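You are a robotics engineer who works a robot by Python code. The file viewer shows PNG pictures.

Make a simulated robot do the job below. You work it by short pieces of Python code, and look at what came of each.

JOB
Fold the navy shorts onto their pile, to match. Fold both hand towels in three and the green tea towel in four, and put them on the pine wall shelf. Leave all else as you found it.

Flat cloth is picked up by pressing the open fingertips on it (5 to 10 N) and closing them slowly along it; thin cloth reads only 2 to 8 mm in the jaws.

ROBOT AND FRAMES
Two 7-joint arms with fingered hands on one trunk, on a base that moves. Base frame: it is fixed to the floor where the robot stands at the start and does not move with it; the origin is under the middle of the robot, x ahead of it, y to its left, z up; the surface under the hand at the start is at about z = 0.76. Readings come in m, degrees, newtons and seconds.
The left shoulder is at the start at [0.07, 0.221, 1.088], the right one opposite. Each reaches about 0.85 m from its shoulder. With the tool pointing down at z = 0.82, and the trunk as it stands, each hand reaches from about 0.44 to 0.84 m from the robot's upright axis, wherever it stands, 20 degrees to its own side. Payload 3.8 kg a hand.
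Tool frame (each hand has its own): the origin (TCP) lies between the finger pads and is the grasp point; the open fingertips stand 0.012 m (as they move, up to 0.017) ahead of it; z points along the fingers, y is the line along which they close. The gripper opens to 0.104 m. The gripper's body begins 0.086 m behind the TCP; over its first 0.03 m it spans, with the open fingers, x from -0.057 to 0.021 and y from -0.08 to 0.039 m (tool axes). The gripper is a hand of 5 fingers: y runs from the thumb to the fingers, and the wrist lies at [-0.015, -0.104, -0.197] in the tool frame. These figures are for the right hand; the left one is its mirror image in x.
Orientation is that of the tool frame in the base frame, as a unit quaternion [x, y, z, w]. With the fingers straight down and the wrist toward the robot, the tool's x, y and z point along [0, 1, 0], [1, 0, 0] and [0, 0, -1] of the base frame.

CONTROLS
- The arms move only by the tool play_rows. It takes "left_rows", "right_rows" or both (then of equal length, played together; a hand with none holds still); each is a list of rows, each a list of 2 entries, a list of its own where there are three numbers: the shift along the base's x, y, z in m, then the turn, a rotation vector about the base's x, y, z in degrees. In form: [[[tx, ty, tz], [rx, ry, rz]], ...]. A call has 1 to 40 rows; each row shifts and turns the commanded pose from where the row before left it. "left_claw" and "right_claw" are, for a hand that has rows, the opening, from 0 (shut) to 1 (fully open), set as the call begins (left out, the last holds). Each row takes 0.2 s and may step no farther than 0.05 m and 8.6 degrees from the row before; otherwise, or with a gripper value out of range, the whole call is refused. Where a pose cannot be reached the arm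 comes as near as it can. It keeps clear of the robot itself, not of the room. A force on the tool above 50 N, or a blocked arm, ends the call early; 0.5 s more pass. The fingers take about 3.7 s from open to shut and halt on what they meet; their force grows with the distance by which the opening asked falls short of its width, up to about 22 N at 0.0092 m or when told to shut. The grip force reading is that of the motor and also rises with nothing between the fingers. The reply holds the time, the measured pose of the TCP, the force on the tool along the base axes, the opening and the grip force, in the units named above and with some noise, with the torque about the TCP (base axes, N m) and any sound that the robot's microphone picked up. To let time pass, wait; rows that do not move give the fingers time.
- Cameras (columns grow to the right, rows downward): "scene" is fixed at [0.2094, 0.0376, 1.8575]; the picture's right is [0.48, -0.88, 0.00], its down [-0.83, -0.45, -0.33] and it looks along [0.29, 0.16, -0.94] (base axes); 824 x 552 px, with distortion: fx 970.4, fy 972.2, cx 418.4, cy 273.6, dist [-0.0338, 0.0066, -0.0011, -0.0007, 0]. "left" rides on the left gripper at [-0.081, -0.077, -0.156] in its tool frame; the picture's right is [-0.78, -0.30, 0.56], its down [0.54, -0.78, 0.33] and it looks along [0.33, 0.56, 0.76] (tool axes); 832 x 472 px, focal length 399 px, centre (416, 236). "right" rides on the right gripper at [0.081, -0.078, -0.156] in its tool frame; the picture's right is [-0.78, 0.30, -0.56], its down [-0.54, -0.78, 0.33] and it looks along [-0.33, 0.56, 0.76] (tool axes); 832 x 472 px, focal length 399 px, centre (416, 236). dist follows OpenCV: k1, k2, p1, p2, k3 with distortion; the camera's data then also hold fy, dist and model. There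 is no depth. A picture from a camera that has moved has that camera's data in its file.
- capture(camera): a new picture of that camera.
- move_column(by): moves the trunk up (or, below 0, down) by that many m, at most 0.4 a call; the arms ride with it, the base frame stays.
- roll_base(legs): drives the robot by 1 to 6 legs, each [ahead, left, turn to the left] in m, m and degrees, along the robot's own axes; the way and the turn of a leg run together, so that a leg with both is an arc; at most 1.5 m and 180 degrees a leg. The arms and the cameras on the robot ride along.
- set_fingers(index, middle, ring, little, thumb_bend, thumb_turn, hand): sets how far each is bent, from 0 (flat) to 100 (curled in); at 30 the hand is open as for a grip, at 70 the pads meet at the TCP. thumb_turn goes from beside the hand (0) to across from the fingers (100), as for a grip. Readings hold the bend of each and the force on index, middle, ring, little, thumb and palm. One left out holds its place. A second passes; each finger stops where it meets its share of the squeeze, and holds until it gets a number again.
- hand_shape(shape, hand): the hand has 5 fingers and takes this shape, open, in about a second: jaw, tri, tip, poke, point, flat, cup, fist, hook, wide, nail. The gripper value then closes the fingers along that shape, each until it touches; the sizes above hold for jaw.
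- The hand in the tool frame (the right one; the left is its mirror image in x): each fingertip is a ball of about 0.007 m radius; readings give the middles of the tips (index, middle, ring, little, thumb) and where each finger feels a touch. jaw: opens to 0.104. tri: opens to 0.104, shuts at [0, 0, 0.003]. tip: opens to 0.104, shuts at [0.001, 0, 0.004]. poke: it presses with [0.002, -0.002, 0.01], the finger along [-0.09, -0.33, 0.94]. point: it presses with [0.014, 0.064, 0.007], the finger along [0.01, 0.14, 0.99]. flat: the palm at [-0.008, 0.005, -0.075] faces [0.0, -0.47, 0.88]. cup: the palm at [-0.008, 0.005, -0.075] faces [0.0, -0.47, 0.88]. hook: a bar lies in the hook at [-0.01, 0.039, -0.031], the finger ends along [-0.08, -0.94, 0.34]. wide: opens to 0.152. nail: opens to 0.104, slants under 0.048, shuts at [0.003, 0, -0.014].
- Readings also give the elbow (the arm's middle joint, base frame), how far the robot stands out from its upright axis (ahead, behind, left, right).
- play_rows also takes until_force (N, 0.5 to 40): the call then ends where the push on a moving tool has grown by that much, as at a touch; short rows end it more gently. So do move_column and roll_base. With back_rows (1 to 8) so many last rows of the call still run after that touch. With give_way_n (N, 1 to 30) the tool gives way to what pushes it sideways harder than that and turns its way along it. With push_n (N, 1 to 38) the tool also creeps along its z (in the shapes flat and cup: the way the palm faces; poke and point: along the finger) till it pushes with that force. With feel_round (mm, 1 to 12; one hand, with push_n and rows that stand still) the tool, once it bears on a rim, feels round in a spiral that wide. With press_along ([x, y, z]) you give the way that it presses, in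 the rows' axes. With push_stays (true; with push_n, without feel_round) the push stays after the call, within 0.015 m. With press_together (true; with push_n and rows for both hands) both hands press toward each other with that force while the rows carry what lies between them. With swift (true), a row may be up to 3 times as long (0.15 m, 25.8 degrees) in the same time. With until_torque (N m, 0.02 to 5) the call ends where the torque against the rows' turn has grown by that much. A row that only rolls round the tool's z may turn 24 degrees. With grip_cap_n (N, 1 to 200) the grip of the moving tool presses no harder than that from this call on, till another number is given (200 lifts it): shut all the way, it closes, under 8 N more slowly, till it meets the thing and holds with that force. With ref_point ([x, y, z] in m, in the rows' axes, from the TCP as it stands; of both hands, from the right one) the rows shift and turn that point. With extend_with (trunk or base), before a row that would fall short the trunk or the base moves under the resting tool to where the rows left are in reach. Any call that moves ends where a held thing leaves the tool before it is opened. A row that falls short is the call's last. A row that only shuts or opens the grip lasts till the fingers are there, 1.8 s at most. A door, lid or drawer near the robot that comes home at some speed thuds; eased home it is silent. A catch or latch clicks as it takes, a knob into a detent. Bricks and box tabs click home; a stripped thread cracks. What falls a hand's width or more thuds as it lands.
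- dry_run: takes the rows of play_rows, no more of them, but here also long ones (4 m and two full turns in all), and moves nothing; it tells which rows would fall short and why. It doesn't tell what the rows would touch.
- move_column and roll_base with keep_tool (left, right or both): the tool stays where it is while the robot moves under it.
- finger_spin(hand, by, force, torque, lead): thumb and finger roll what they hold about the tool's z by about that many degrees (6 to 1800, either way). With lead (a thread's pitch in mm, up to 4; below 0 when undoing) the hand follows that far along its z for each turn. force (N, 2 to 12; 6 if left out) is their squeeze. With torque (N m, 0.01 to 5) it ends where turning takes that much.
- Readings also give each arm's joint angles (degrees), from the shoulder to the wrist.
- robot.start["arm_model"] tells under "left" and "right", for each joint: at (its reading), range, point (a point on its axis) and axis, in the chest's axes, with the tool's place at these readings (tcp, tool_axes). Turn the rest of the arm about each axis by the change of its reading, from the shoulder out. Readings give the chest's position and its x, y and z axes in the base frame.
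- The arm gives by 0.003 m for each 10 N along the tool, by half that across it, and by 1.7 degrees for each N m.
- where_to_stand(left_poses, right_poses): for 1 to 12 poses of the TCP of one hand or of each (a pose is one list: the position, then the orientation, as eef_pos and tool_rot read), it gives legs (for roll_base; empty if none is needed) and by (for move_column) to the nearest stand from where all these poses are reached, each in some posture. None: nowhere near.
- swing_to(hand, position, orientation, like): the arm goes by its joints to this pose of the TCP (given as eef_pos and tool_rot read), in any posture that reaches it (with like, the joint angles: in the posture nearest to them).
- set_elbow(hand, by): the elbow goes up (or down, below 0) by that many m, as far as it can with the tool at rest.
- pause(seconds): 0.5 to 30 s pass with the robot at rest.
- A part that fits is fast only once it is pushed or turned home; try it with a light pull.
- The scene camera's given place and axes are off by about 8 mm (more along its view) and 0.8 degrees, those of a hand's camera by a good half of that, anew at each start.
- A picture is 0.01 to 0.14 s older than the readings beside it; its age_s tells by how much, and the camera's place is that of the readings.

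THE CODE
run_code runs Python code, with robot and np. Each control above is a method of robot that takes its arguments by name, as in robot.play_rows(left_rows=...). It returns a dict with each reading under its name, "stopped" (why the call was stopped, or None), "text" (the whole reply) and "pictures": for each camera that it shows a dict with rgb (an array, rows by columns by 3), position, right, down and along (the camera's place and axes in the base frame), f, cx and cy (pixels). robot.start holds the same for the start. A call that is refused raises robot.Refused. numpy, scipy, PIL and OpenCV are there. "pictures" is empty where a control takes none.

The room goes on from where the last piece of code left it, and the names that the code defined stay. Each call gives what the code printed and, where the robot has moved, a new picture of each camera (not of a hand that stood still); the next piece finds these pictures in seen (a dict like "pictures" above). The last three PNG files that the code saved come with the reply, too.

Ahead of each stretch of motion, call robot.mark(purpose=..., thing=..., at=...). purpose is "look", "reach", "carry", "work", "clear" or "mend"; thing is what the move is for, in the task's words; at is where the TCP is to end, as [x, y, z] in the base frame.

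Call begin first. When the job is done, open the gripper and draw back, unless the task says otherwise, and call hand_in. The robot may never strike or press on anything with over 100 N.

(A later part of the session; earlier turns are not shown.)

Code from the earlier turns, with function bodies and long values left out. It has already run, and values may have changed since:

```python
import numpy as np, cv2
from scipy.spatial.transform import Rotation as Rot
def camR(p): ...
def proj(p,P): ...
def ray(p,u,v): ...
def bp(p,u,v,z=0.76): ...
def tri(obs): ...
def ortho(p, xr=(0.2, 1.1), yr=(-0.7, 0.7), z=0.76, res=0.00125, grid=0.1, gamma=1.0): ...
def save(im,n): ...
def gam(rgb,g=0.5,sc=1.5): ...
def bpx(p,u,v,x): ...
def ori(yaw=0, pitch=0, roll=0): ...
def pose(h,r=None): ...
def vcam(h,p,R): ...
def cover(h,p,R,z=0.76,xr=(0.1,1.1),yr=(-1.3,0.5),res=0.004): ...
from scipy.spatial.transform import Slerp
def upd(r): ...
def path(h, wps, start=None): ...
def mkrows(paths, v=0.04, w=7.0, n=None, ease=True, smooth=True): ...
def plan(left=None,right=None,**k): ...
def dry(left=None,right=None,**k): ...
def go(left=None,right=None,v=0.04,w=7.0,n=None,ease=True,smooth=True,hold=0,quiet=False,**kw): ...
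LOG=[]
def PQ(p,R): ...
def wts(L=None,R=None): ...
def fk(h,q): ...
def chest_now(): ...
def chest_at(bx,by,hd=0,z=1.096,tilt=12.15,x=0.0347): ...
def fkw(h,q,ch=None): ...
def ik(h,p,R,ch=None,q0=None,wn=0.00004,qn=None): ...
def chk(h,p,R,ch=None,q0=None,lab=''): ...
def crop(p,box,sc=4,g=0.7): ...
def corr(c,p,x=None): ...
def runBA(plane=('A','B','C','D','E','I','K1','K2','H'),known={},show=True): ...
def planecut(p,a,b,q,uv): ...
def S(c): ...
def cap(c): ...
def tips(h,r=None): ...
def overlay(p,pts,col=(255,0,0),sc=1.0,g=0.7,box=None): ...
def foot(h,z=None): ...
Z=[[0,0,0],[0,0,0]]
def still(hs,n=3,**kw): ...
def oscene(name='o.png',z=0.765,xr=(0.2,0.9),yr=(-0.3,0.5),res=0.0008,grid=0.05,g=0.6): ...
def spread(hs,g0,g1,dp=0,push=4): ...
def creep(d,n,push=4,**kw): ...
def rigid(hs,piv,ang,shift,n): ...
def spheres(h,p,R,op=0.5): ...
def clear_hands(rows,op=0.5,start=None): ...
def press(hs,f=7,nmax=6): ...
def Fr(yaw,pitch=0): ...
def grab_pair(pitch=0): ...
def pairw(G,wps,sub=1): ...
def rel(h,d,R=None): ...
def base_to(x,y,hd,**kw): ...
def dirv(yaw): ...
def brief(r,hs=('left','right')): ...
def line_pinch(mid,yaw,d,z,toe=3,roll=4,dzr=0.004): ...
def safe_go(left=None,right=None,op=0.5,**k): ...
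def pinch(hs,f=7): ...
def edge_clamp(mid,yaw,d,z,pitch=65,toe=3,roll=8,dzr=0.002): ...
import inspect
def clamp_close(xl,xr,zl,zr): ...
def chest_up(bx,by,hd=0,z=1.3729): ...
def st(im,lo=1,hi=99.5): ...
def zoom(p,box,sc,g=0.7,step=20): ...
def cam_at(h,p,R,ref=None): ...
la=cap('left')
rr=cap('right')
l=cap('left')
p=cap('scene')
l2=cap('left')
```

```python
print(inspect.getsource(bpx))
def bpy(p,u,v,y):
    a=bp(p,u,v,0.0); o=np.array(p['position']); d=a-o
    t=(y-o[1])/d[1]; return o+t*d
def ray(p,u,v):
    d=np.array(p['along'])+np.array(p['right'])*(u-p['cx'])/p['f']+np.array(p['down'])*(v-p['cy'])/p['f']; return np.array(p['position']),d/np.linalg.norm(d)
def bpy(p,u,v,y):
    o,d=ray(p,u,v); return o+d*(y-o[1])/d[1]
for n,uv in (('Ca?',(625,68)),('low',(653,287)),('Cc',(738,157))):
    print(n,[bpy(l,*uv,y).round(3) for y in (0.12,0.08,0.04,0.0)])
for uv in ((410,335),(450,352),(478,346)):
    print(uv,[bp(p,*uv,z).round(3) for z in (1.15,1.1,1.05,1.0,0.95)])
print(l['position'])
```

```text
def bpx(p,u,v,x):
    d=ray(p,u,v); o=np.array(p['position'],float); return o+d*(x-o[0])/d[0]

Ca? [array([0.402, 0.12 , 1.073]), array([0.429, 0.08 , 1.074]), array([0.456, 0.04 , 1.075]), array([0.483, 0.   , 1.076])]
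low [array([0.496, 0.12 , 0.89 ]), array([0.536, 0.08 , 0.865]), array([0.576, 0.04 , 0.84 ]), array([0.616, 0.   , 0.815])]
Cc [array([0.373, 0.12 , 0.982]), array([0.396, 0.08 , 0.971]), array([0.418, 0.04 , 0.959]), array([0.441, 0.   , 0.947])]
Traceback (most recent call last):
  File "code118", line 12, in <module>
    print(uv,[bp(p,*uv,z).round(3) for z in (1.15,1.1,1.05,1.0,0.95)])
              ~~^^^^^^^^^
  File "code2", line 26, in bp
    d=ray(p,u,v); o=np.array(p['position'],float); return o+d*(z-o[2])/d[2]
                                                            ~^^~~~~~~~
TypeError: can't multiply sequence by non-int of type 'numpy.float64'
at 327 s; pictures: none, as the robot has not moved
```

```python
def ray(p,u,v):
    fy=p.get('fy',p['f'])
    if 'dist' in p and p['dist'] is not None:
        K=np.array([[p['f'],0,p['cx']],[0,fy,p['cy']],[0,0,1.]])
        x,y=cv2.undistortPoints(np.array([[[u,v]]],float),K,np.array(p['dist'],float))[0,0]
    else: x,y=(u-p['cx'])/p['f'],(v-p['cy'])/fy
    d=np.array([x,y,1.])@camR(p); return d/np.linalg.norm(d)
def bpy(p,u,v,y):
    d=ray(p,u,v); o=np.array(p['position'],float); return o+d*(y-o[1])/d[1]
def epi(pa,u,v,pb,ts=np.arange(0.15,0.7,0.02)):
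    return proj(pb,np.array(pa['position'])+ts[:,None]*ray(pa,u,v)),ts
def draw_epi(im,box,sc,pa,uv,pb,col,ts=np.arange(0.2,0.56,0.02)):
    e,ts=epi(pa,*uv,pb,ts)
    for (u,v),t in zip(e,ts):
        if np.isfinite(u):
            c=(int((u-box[0]+.5)*sc),int((v-box[1]+.5)*sc)); cv2.circle(im,c,2,col,-1); cv2.putText(im,'%.2f'%t,(c[0]+3,c[1]),0,0.35,col,1)
l=cap('left'); p=cap('scene'); rr=cap('right')
box=(380,160,640,420); im=zoom(p,box,3.5)
for uv,col in (((625,68),(255,0,0)),((653,287),(0,0,255)),((738,157),(255,0,255)),((617,160),(0,255,255))): draw_epi(im,box,3.5,l,uv,p,col)
save(np.hstack([zoom(l,(470,0,780,260),3.5),im]),'c.png')
save(zoom(rr,(100,250,450,472),4),'d.png')
```

```text
at 329 s; pictures: c.png, d.png
```

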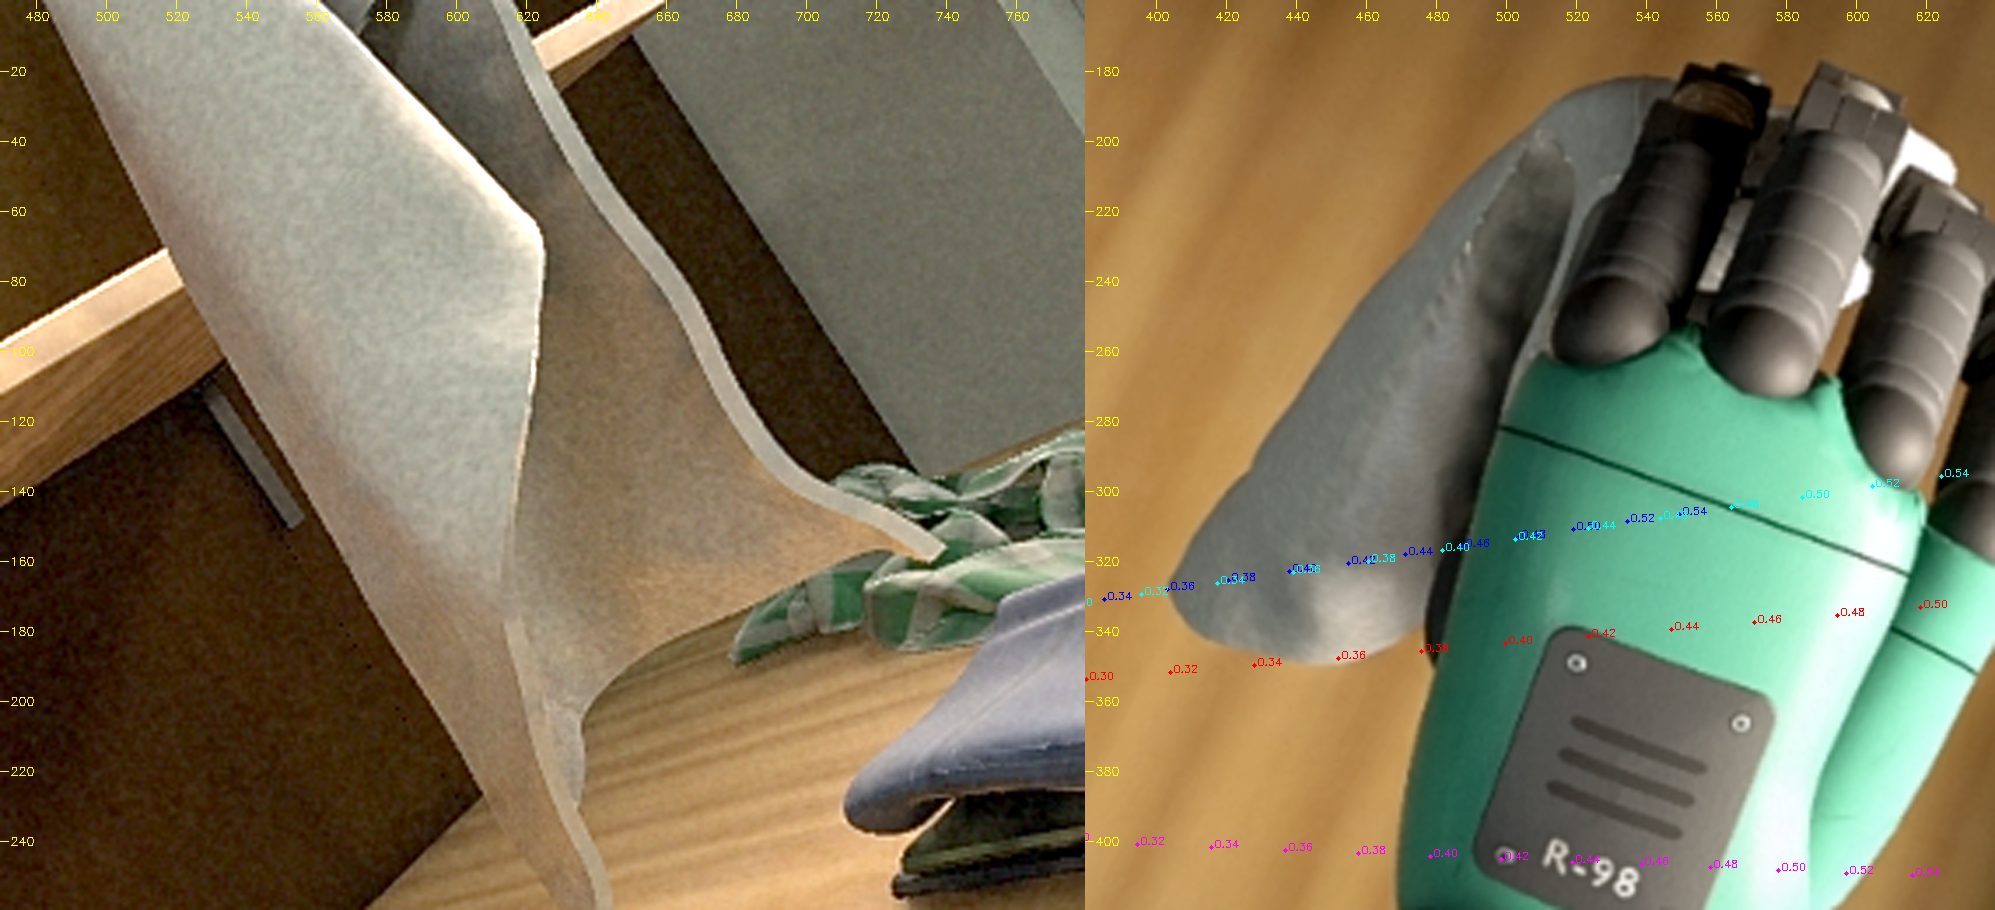

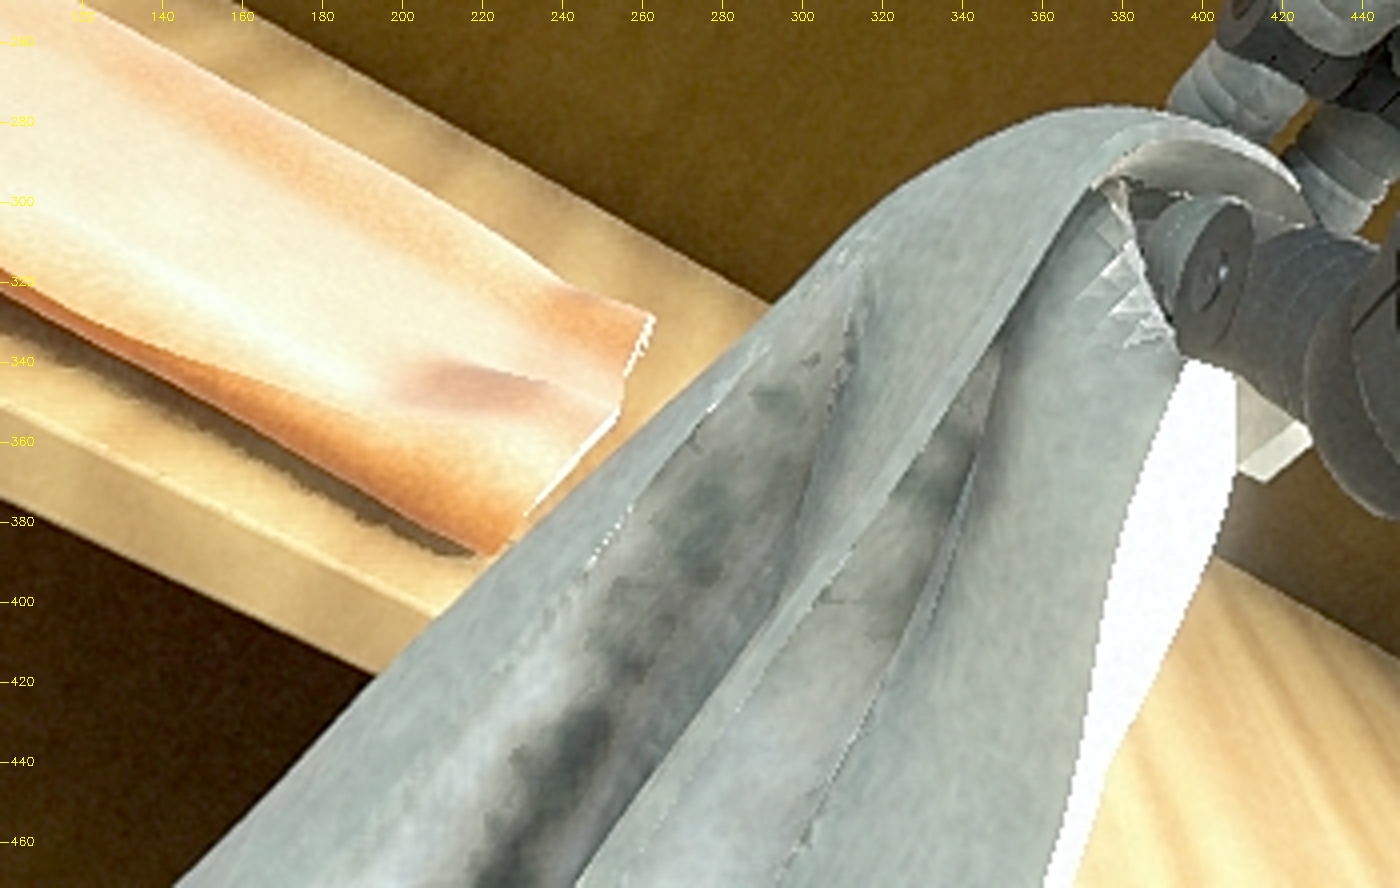

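```python
robot.mark(purpose='reach',thing='grey hand towel, second corner of the short edge',at=[0.38,0.24,0.93])
r=safe_go(left=[([0.385,0.30,0.98],ori(-38,54,0)),([0.375,0.25,0.93],ori(-35,55,0))],right=[([0.49,0.085,1.25],ori(6,40,3)),([0.49,0.085,1.15],ori(5,20,6))],op=0.45,v=0.025,w=5,hold=3)
l=cap('left'); rr=cap('right'); p=cap('scene')
save(np.vstack([st(gam(l['rgb'],0.7,1)),st(gam(rr['rgb'],0.7,1))]),'h.png')
```

```text
hand-hand min 0.221 (row 9), shelf min 0.098 (row 9)
t=331.8 stopped=None
 l: p=[0.3748, 0.2501, 0.9302] ypr=(-35,55,0) F=[-0.1, -0.3, 0.3] gap=0.0458 g=0.0 ff=[0.0, 0.1, 0.0, 0.0, 0.1, 0.1] el=[-0.083, 0.4759, 0.8159]
 r: p=[0.4895, 0.0848, 1.15] ypr=(5,20,6) F=[-0.1, -0.3, -0.7] gap=0.0031 g=22.1 ff=[0.0, 0.0, 0.0, 0.0, 0.0, 0.1] el=[0.1211, -0.074, 1.0661]
at 333 s; pictures: scene, right, left, h.png
```

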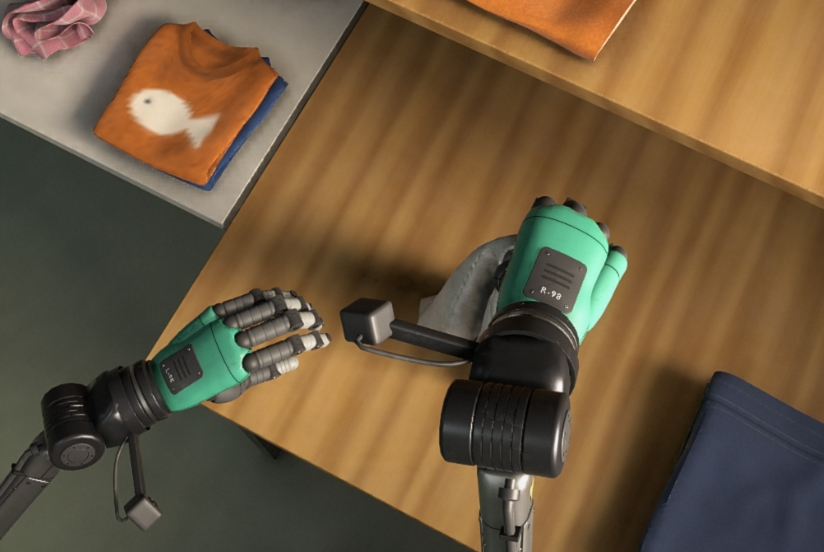

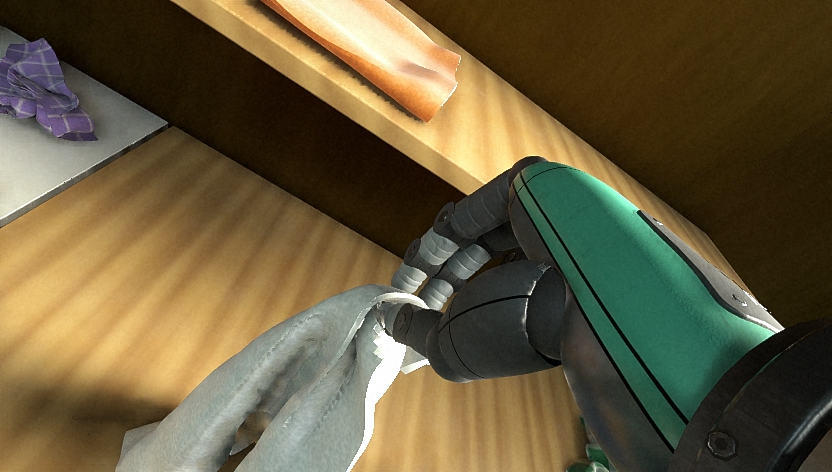

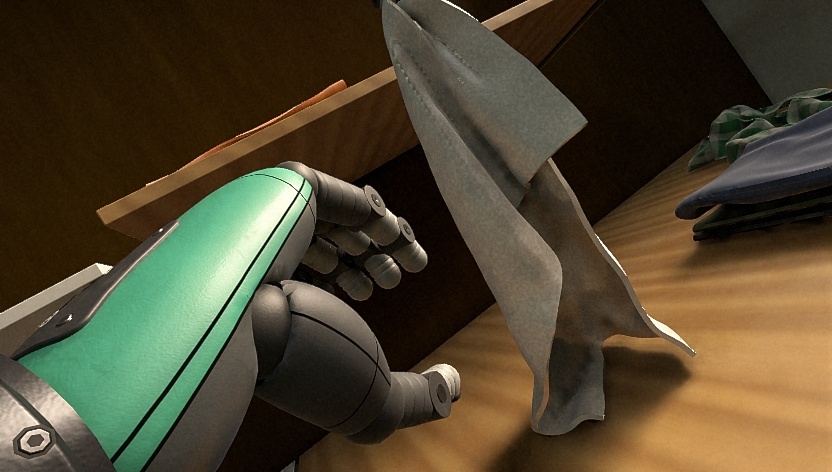

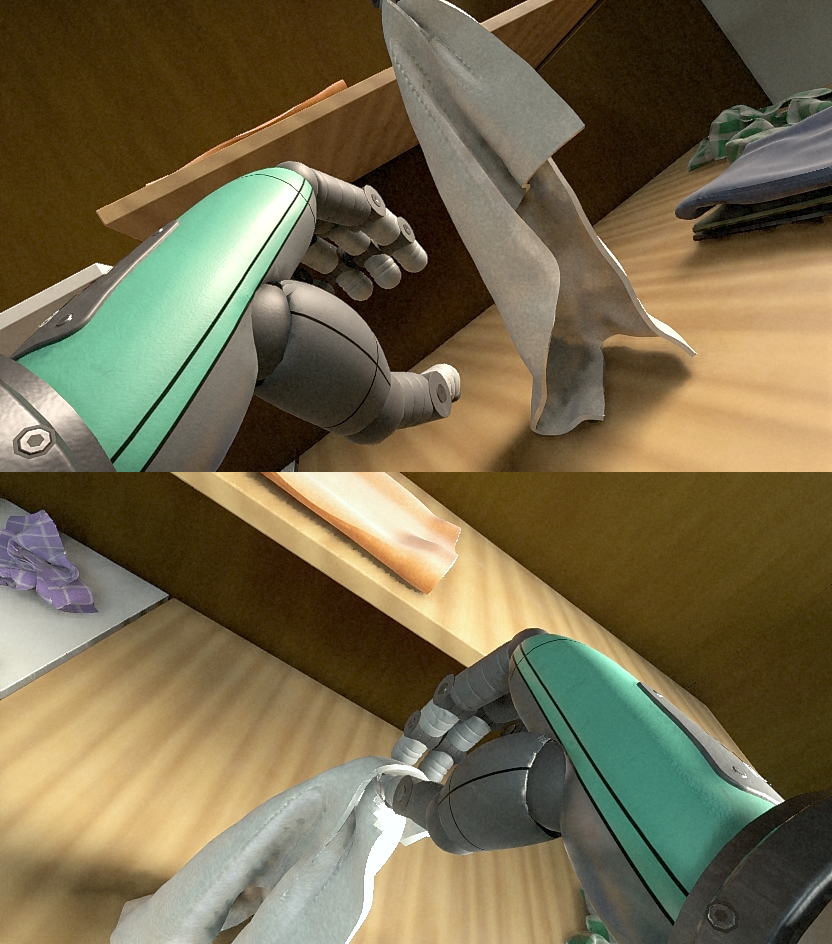

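```python
l=cap('left'); rr=cap('right'); p=cap('scene')
for y in (0.14,0.12,0.10,0.08,0.06,0.04,0.02): 
    X=bpy(l,586,122,y); print(X.round(3),round(np.linalg.norm(X-pose('right')[0]),3), proj(rr,X).round(), proj(p,X).round())
box=(360,0,660,250); im=zoom(l,box,3.5)
for uv,col in (((350,470),(255,0,0)),((374,425),(0,255,0)),((380,395),(0,0,255)),((240,468),(255,0,255))): draw_epi(im,box,3.5,rr,uv,l,col,np.arange(0.16,0.42,0.02))
save(im,'c.png'); save(zoom(rr,(100,270,450,472),3.5),'d.png')
```

```text
[0.339 0.14  0.962] 0.247 [ -4. 744.] [379. 427.]
[0.361 0.12  0.963] 0.23 [ 89. 679.] [410. 417.]
[0.383 0.1   0.963] 0.216 [163. 627.] [440. 407.]
[0.405 0.08  0.964] 0.205 [223. 586.] [470. 397.]
[0.427 0.06  0.964] 0.197 [272. 551.] [500. 386.]
[0.449 0.04  0.965] 0.195 [313. 522.] [530. 376.]
[0.471 0.02  0.965] 0.197 [349. 497.] [559. 366.]
at 335 s; pictures: c.png, d.png
```

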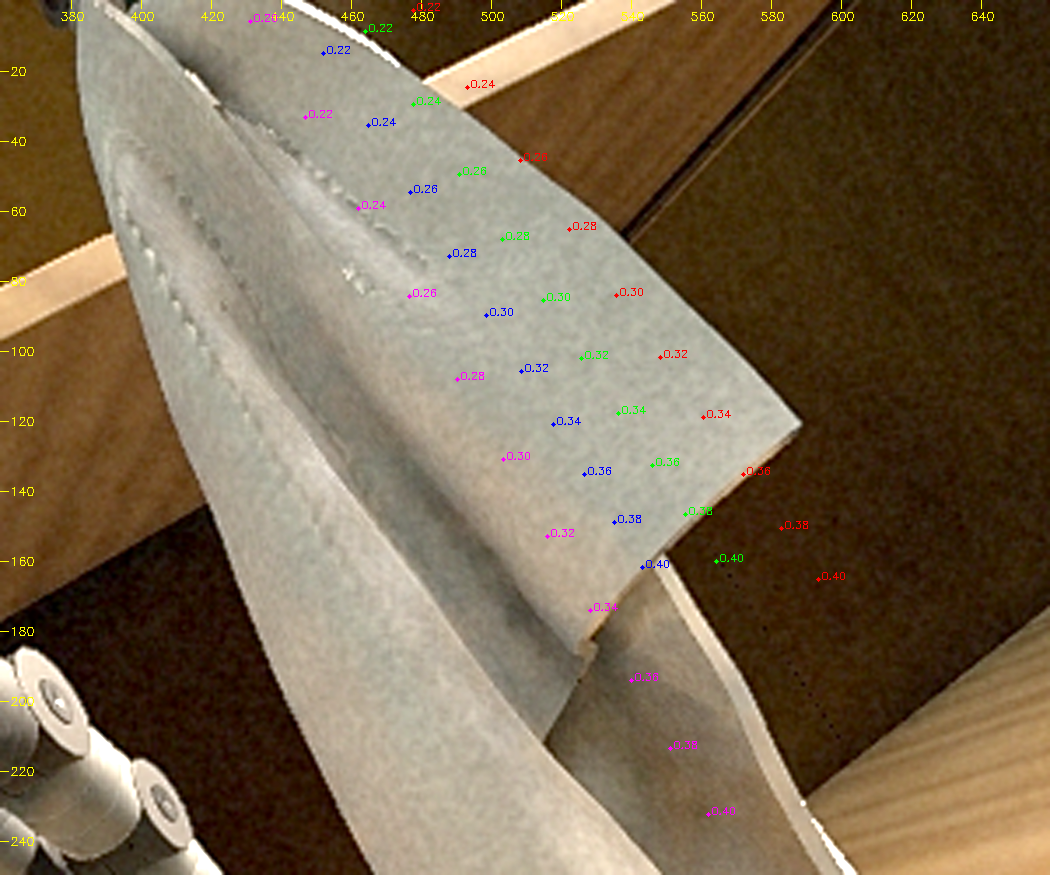

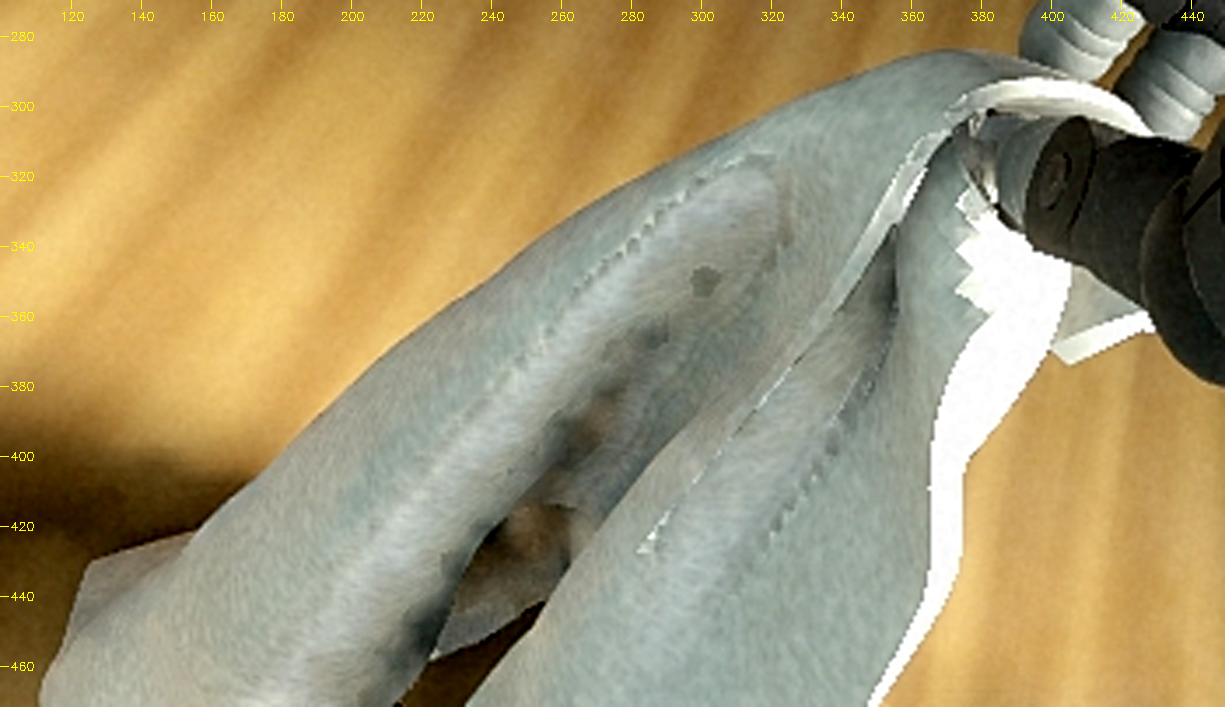

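```python
def along(pa,u,v,t): return np.array(pa['position'])+t*ray(pa,u,v)
print(along(rr,374,425,0.213).round(3),along(rr,350,470,0.258).round(3),along(rr,240,468,0.345).round(3))
print([bpy(l,527,186,y).round(3) for y in (0.12,0.10,0.08,0.06)])
print(l['position'],rr['position'])
print([ (i,c) for i,(c,_) in enumerate(LOG)][-6:])
save(zoom(p,(380,200,600,420),4),'c.png')
```

```text
[0.454 0.07  1.101] [0.452 0.057 1.052] [0.465 0.099 0.952]
[array([0.442, 0.12 , 0.95 ]), array([0.474, 0.1  , 0.949]), array([0.507, 0.08 , 0.947]), array([0.539, 0.06 , 0.946])]
[0.18544587 0.27923489 0.95867284] [0.35652987 0.14196838 1.27627403]
[(105, 'left'), (106, 'right'), (107, 'scene'), (108, 'left'), (109, 'right'), (110, 'scene')]
at 335 s; pictures: c.png
```

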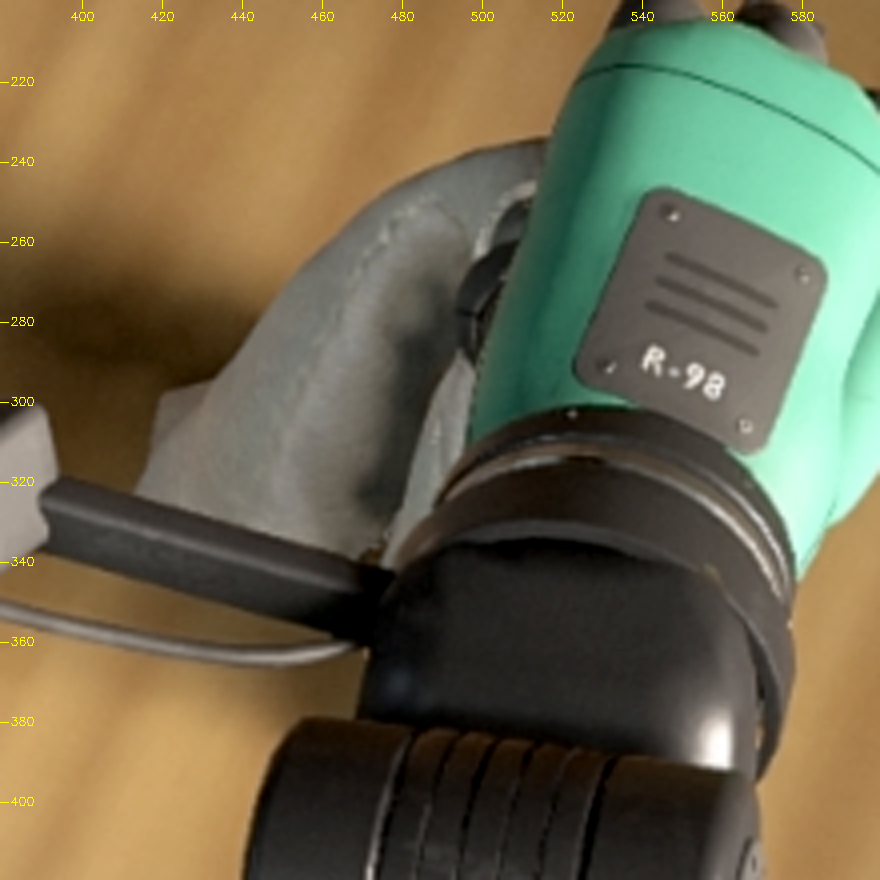

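```python
def hs_left(zyaw,down=0,tw=0):
    # left hand as for a handshake: z along zyaw (down: tips dip), fingers' side to the left
    return Rot.from_euler('z',zyaw,degrees=True)*Rot.from_euler('y',down,degrees=True)*Rot.from_euler('x',-90+tw,degrees=True)*ori(0,90,0)
print(hs_left(0).as_matrix().round(2))
for P_,o in (([0.43,0.10,1.18],ori(-50,35,0)),([0.45,0.10,1.17],ori(-50,25,0)),([0.45,0.12,1.17],ori(-45,30,6)),([0.45,0.08,1.17],ori(-60,25,6))):
    chk('right',P_,o)
for zy in (10,-5,-20):
    for dn in (0,20): chk('left',[0.41,0.11,1.01],hs_left(zy,dn),lab=f'{zy} {dn}')
```

```text
[[ 0.  0.  1.]
 [ 0.  1. -0.]
 [-1.  0.  0.]]
 r [0.43 0.1  1.18] err 0.000 0.0 q [  95  -14  -32   59  -40 -110   51] el [0.11 0.06 1.08] wr [0.29 0.24 1.28]
 r [0.45 0.1  1.17] err 0.000 0.0 q [ 106  -11  -42   44  -14 -110   61] el [0.11 0.04 1.13] wr [0.32 0.23 1.3 ]
 r [0.45 0.12 1.17] err 0.000 0.0 q [  98  -11  -37   58  -24 -108   60] el [0.12 0.04 1.09] wr [0.3  0.23 1.29]
 r [0.45 0.08 1.17] err 0.000 0.0 q [ 106  -14  -34   40  -26 -111   67] el [0.11 0.05 1.13] wr [0.34 0.22 1.3 ]
10 0 l [0.41 0.11 1.01] err 0.004 2.6 q [  74  -23  -67   50  -44 -109  172] el [0.07 0.27 0.98] wr [ 0.23 -0.02  1.  ]
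10 20 l [0.41 0.11 1.01] err 0.001 0.9 q [  93  -23  -81   45    2 -115  172] el [0.09 0.27 1.05] wr [ 0.24 -0.02  1.06]
-5 0 l [0.41 0.11 1.01] err 0.000 0.0 q [ 62 -16 -58  69 -56 -96 163] el [0.05 0.31 0.92] wr [0.2  0.02 0.99]
-5 20 l [0.41 0.11 1.01] err 0.000 0.0 q [  70  -17  -57   70  -36 -106  149] el [0.07 0.3  0.96] wr [0.21 0.02 1.06]
-20 0 l [0.41 0.11 1.01] err 0.000 0.0 q [ 51  -9 -52  86 -57 -78 154] el [0.02 0.34 0.88] wr [0.19 0.08 0.99]
-20 20 l [0.41 0.11 1.01] err 0.000 0.0 q [ 62  -9 -52  86 -35 -94 137] el [0.06 0.34 0.92] wr [0.2  0.08 1.06]
at 335 s; pictures: none, as the robot has not moved
```

```python
r=safe_go(left=[([0.335,0.22,0.965],hs_left(-28,20,45)),([0.305,0.17,1.0],hs_left(-18,8))],right=[([0.47,0.095,1.165],ori(-25,20,6)),([0.455,0.10,1.165],ori(-55,20,6))],op=0.5,v=0.025,w=6,hold=4,left_claw=0.5)
print(r['left_joint angles'],r['right_joint angles'])
l=cap('left'); rr=cap('right'); p=cap('scene')
save(np.vstack([st(gam(l['rgb'],0.7,1)),st(gam(rr['rgb'],0.7,1))]),'h.png')
```

```text
hand-hand min 0.191 (row 17), shelf min 0.099 (row 0)
t=341.6 stopped=None
 l: p=[0.3052, 0.1694, 1.0] ypr=(70,2,-82) F=[0.1, 0.3, -0.2] gap=0.0507 g=0.2 ff=[0.0, 0.1, 0.0, 0.0, 0.0, 0.1] el=[-0.035, 0.3779, 0.8289]
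 r: p=[0.4556, 0.1005, 1.1651] ypr=(-55,20,6) F=[0.1, -0.1, -0.9] gap=0.0026 g=21.8 ff=[0.1, 0.0, 0.0, 0.1, 0.0, 0.1] el=[0.108, 0.034, 1.1619]
[35.9, -1.6, -53.9, 114.9, -59.6, -90.6, 136.6] [113.6, -8.2, -54.8, 38.1, 7.2, -109.8, 74.3]
at 342 s; pictures: scene, right, left, h.png
```

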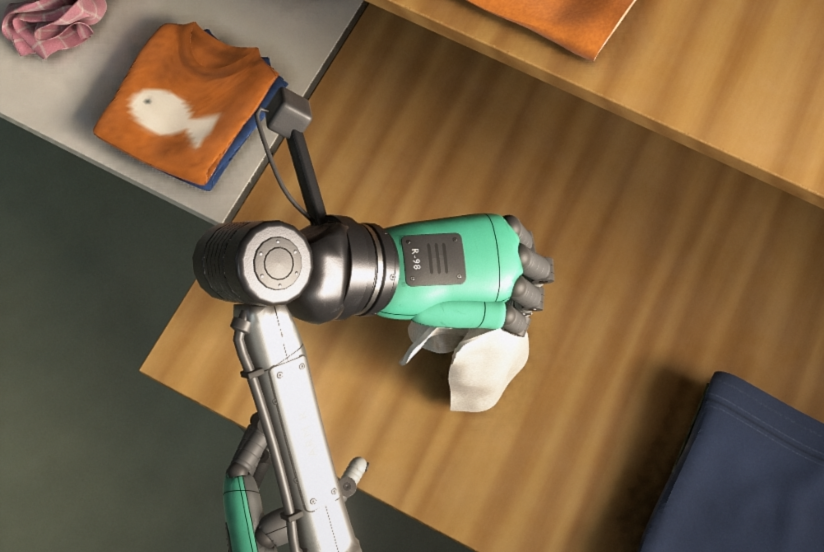

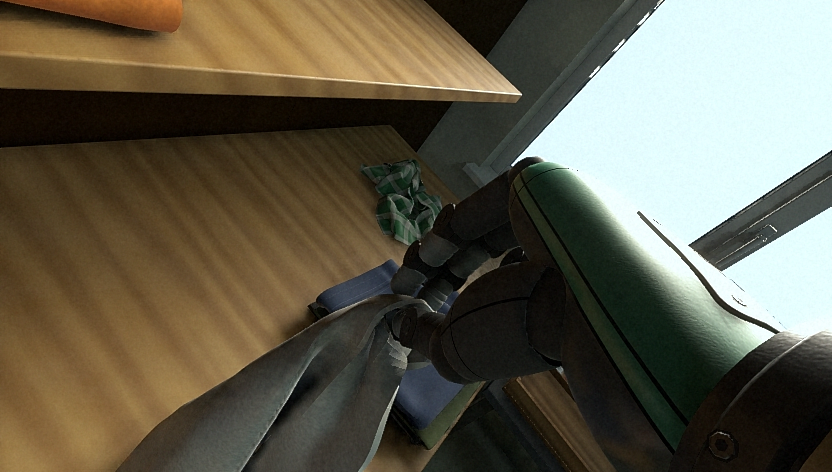

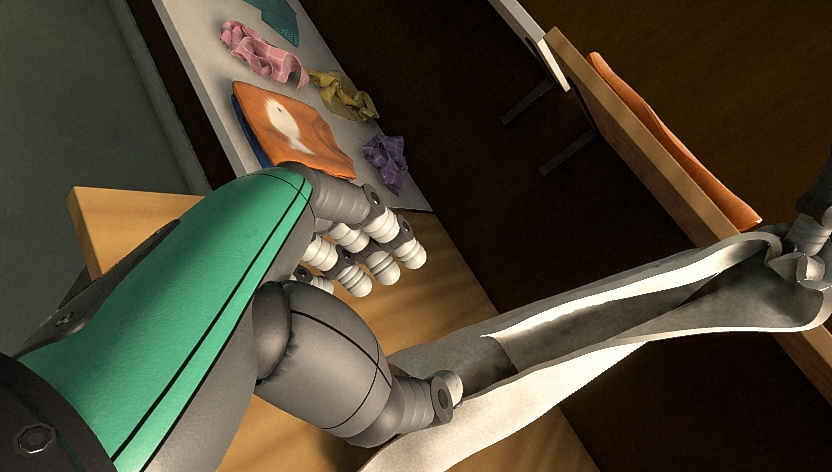

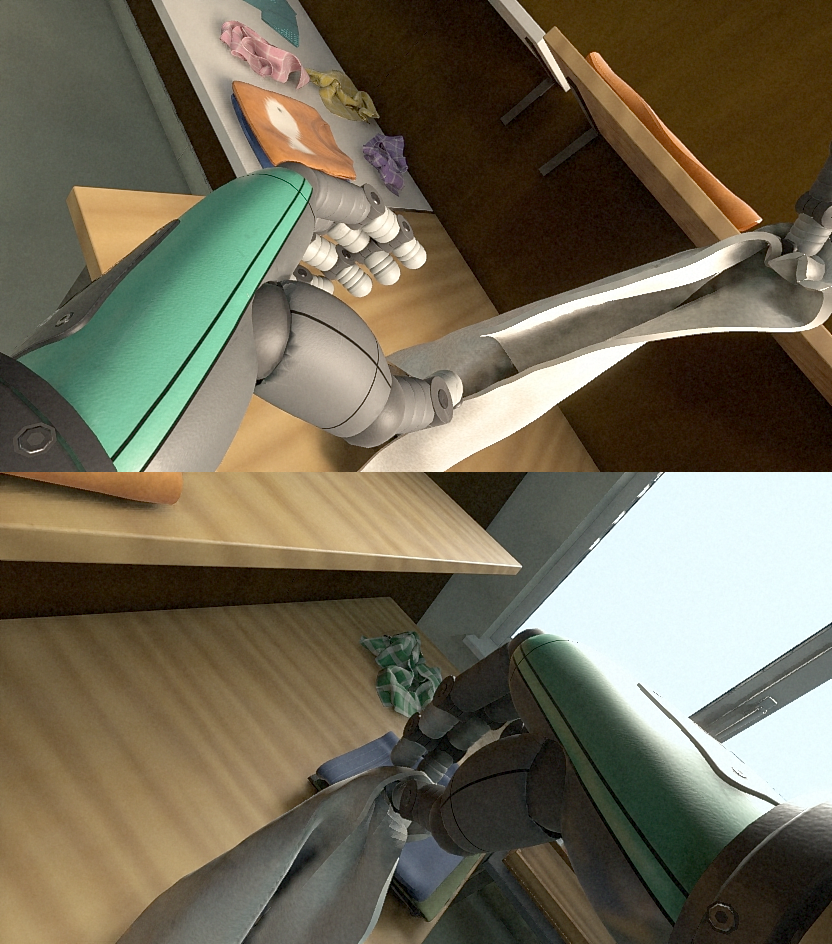

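```python
l=cap('left'); p=cap('scene')
save(np.hstack([zoom(l,(440,230,800,440),2.6),zoom(p,(380,290,560,426),4)[:546] if False else cv2.resize(zoom(p,(380,290,560,426),4),(720,546))]),'c.png')
print(tri([(l,481,337),(p,402,364)]))
for uv in ((495,335),(515,368),(560,305),(620,285)):
    print(uv,[bpx(l,*uv,x).round(3) for x in (0.40,0.43,0.46)])
for uv in ((402,364),(412,347),(432,330),(440,326)):
    print(uv,[bp(p,*uv,z).round(3) for z in (0.97,1.0,1.05)])
```

```text
(array([0.39824272, 0.14918676, 0.9769908 ]), [array([-0., -0.]), array([0., 0.])])
(495, 335) [array([0.4  , 0.146, 0.986]), array([0.43 , 0.146, 0.972]), array([0.46 , 0.147, 0.958])]
(515, 368) [array([0.4  , 0.122, 0.986]), array([0.43 , 0.119, 0.972]), array([0.46 , 0.117, 0.958])]
(560, 305) [array([0.4  , 0.141, 1.034]), array([0.43 , 0.141, 1.026]), array([0.46 , 0.141, 1.018])]
(620, 285) [array([0.4  , 0.134, 1.07 ]), array([0.43 , 0.133, 1.066]), array([0.46 , 0.132, 1.062])]
(402, 364) [array([0.4 , 0.15, 0.97]), array([0.393, 0.146, 1.   ]), array([0.383, 0.14 , 1.05 ])]
(412, 347) [array([0.419, 0.15 , 0.97 ]), array([0.412, 0.146, 1.   ]), array([0.4 , 0.14, 1.05])]
(432, 330) [array([0.442, 0.141, 0.97 ]), array([0.435, 0.138, 1.   ]), array([0.422, 0.132, 1.05 ])]
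(440, 326) [array([0.45 , 0.137, 0.97 ]), array([0.441, 0.133, 1.   ]), array([0.428, 0.128, 1.05 ])]
at 342 s; pictures: c.png
```

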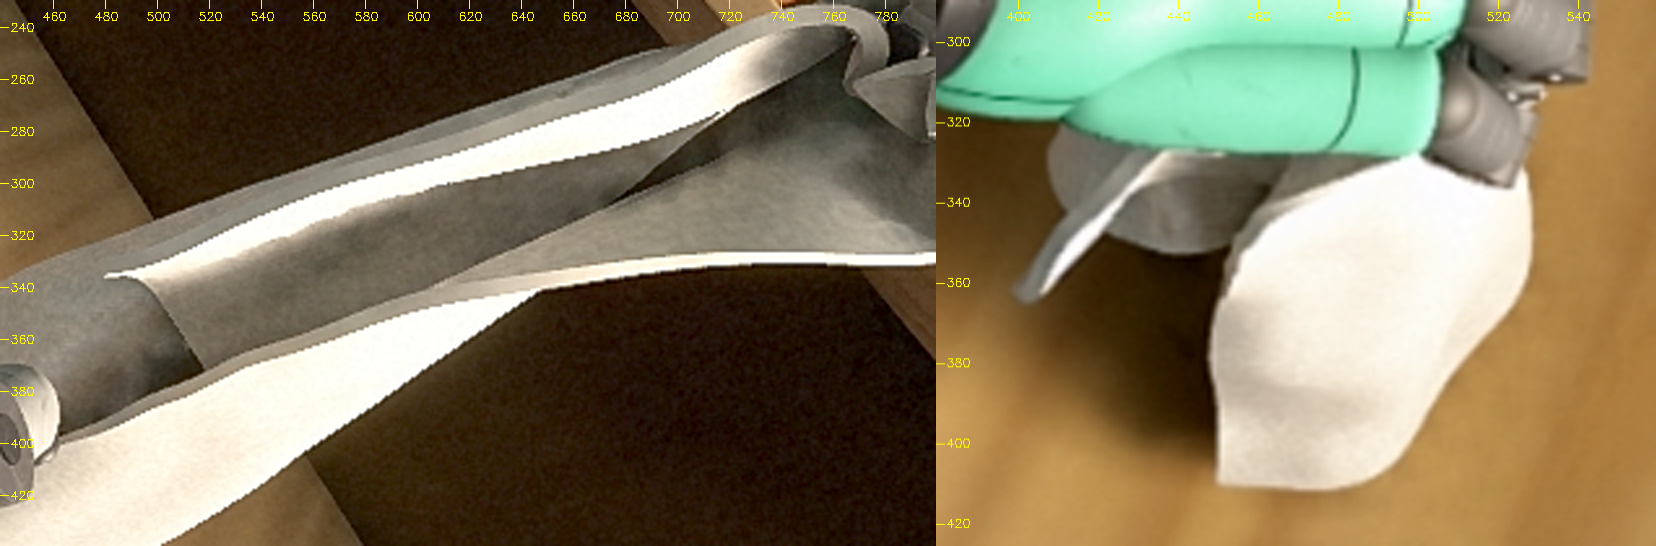

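```python
robot.mark(purpose='reach',thing='grey hand towel, second corner',at=[0.417,0.145,1.003])
r=safe_go(left=[([0.365,0.153,1.004],hs_left(-12,5)),([0.416,0.146,1.003],hs_left(-10,3))],op=0.42,v=0.02,w=6,left_claw=0.42)
l=cap('left'); p=cap('scene')
save(np.hstack([zoom(l,(300,180,620,440),2.6),cv2.resize(zoom(p,(340,280,520,460),4),(676,676))]),'c.png'); print(tips('left'))
```

```text
hand-hand min 0.137 (row 6), shelf min 0.153 (row 0)
t=343.8 stopped=None
 l: p=[0.4162, 0.1464, 1.0024] ypr=(85,-5,-87) F=[-0.6, 0.1, 0.4] gap=0.0426 g=0.1 ff=[0.1, 0.0, 0.0, 0.0, 0.0, 0.1] el=[0.067, 0.368, 0.918]
[[0.42570546 0.17489141 1.00805469]
 [0.42372079 0.17394956 0.99062845]
 [0.42033827 0.17591177 0.97538908]
 [0.40809571 0.18018121 0.95980892]
 [0.41394809 0.11795095 1.00308599]]
at 344 s; pictures: scene, left, c.png
```

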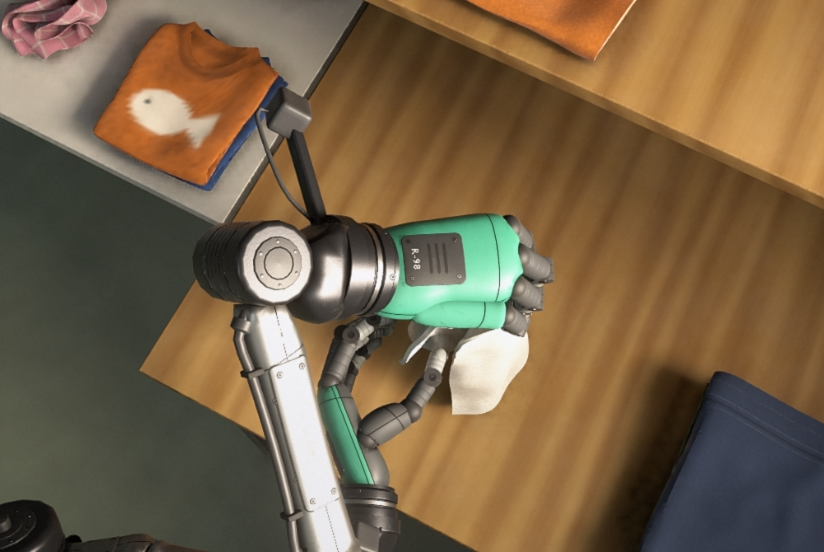

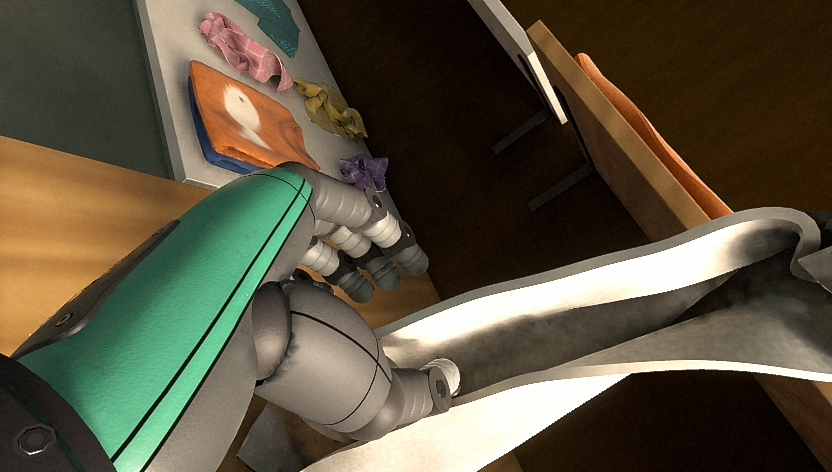

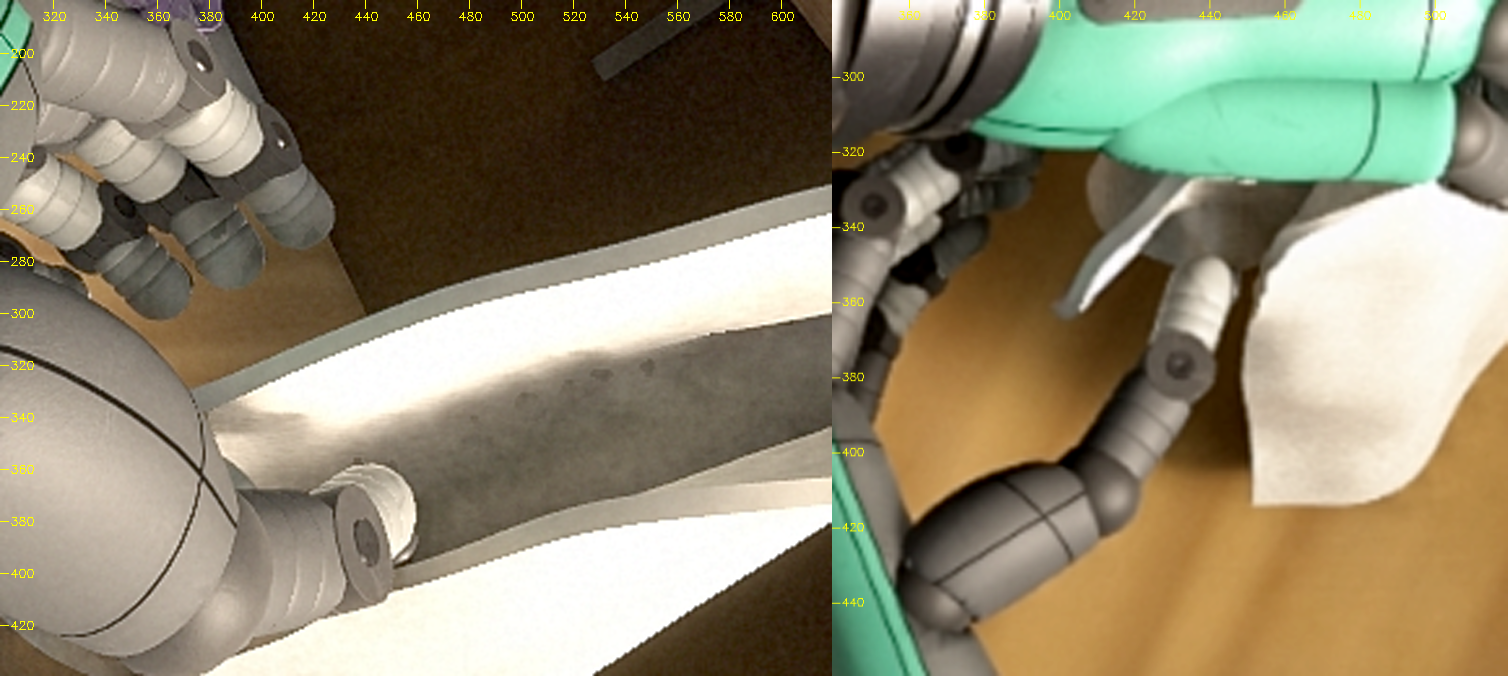

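```python
r=upd(robot.play_rows(left_rows=[[[0.002,-0.0003,0],[0,0,0]]]*2+[Z]*8,left_claw=0)); brief(r)
l=cap('left'); save(zoom(l,(300,180,832,472),2.2),'c.png')
pl=pose('left')[0]; pr=pose('right')[0]; print(np.linalg.norm(pl-pr))
```

```text
t=346.1 stopped=None
 l: p=[0.4196, 0.146, 1.0026] ypr=(86,-7,-87) F=[-0.4, 0.2, 0.0] gap=0.0 g=22.4 ff=[0.0, 0.1, 0.0, 0.0, 0.1, 0.1] el=[0.0739, 0.3718, 0.9278]
 r: p=[0.4556, 0.1004, 1.1651] ypr=(-55,20,6) F=[0.0, -0.1, -0.8] gap=0.0026 g=21.8 ff=[0.0, 0.1, 0.1, 0.1, 0.0, 0.0] el=[0.1081, 0.0329, 1.1618]
0.1725734915912639
at 347 s; pictures: scene, left, c.png
```

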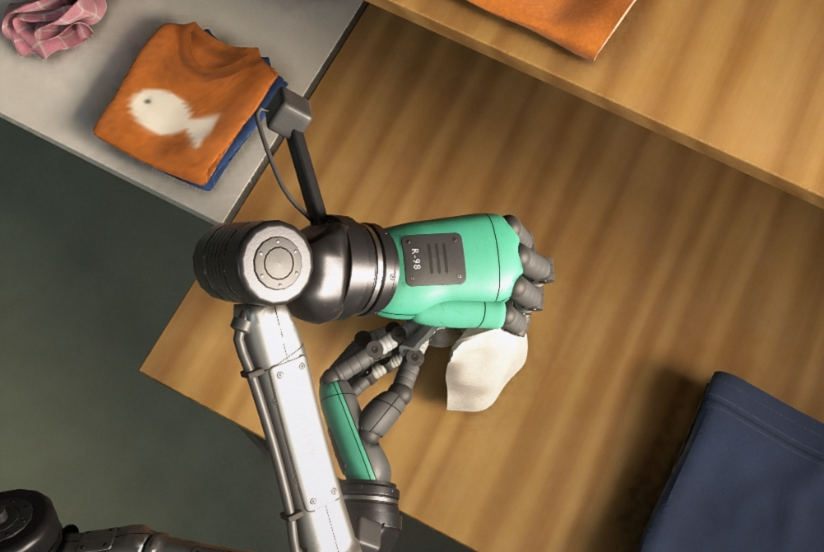

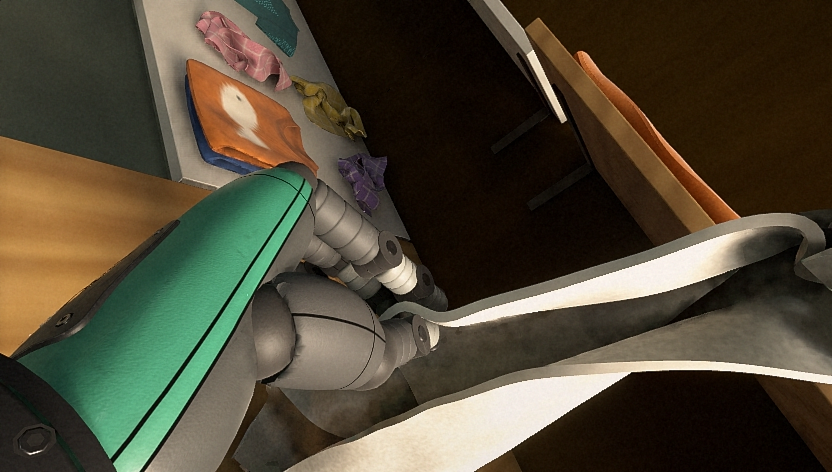

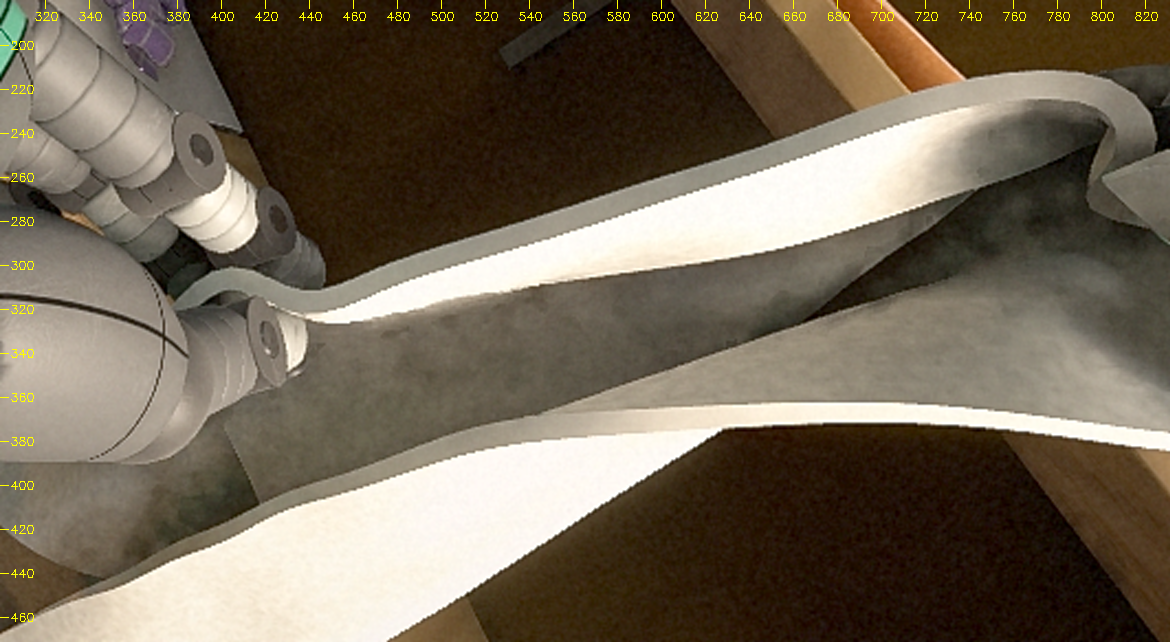

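```python
(PL,RL),(PR,RR)=edge_clamp([0.545,0.19],1.8,0.178,1.175,pitch=50,toe=3,roll=12,dzr=0)
RL0=pose('left')[1]; sl=Slerp([0,1],Rot.concatenate([RL0,RL]))
Lw=[([0.45,0.19,1.025],sl(0.25)),([0.505,0.245,1.085],sl(0.65)),(PL,RL)]
Rw=[([0.48,0.09,1.165],ori(-22,28,8)),([0.52,0.092,1.165],ori(3,42,10)),(PR,RR)]
for a,b in zip(Lw,Rw): print(np.linalg.norm(np.array(a[0])-b[0]).round(3))
robot.mark(purpose='work',thing='grey hand towel: spread it',at=list(PL))
r=safe_go(Lw,Rw,op=0,v=0.025,w=6.5,hold=4)
l=cap('left'); rr=cap('right'); p=cap('scene')
save(np.vstack([st(gam(l['rgb'],0.7,1)),st(gam(rr['rgb'],0.7,1))]),'h.png')
```

```text
0.175
0.173
0.178
hand-hand min 0.023 (row 14), shelf min 0.067 (row 16)
t=351.4 stopped=None
 l: p=[0.5428, 0.2783, 1.176] ypr=(-10,50,-5) F=[0.1, -2.5, -0.3] gap=0.0 g=22.0 ff=[0.1, 0.1, 0.1, 0.1, 0.0, 0.1] el=[0.093, 0.539, 1.12]
 r: p=[0.5471, 0.1021, 1.1756] ypr=(13,51,6) F=[-0.5, 2.1, -0.7] gap=0.0029 g=21.6 ff=[0.1, 0.0, 0.0, 0.0, 0.0, 0.1] el=[0.1049, -0.1351, 1.0599]
at 352 s; pictures: scene, right, left, h.png
```

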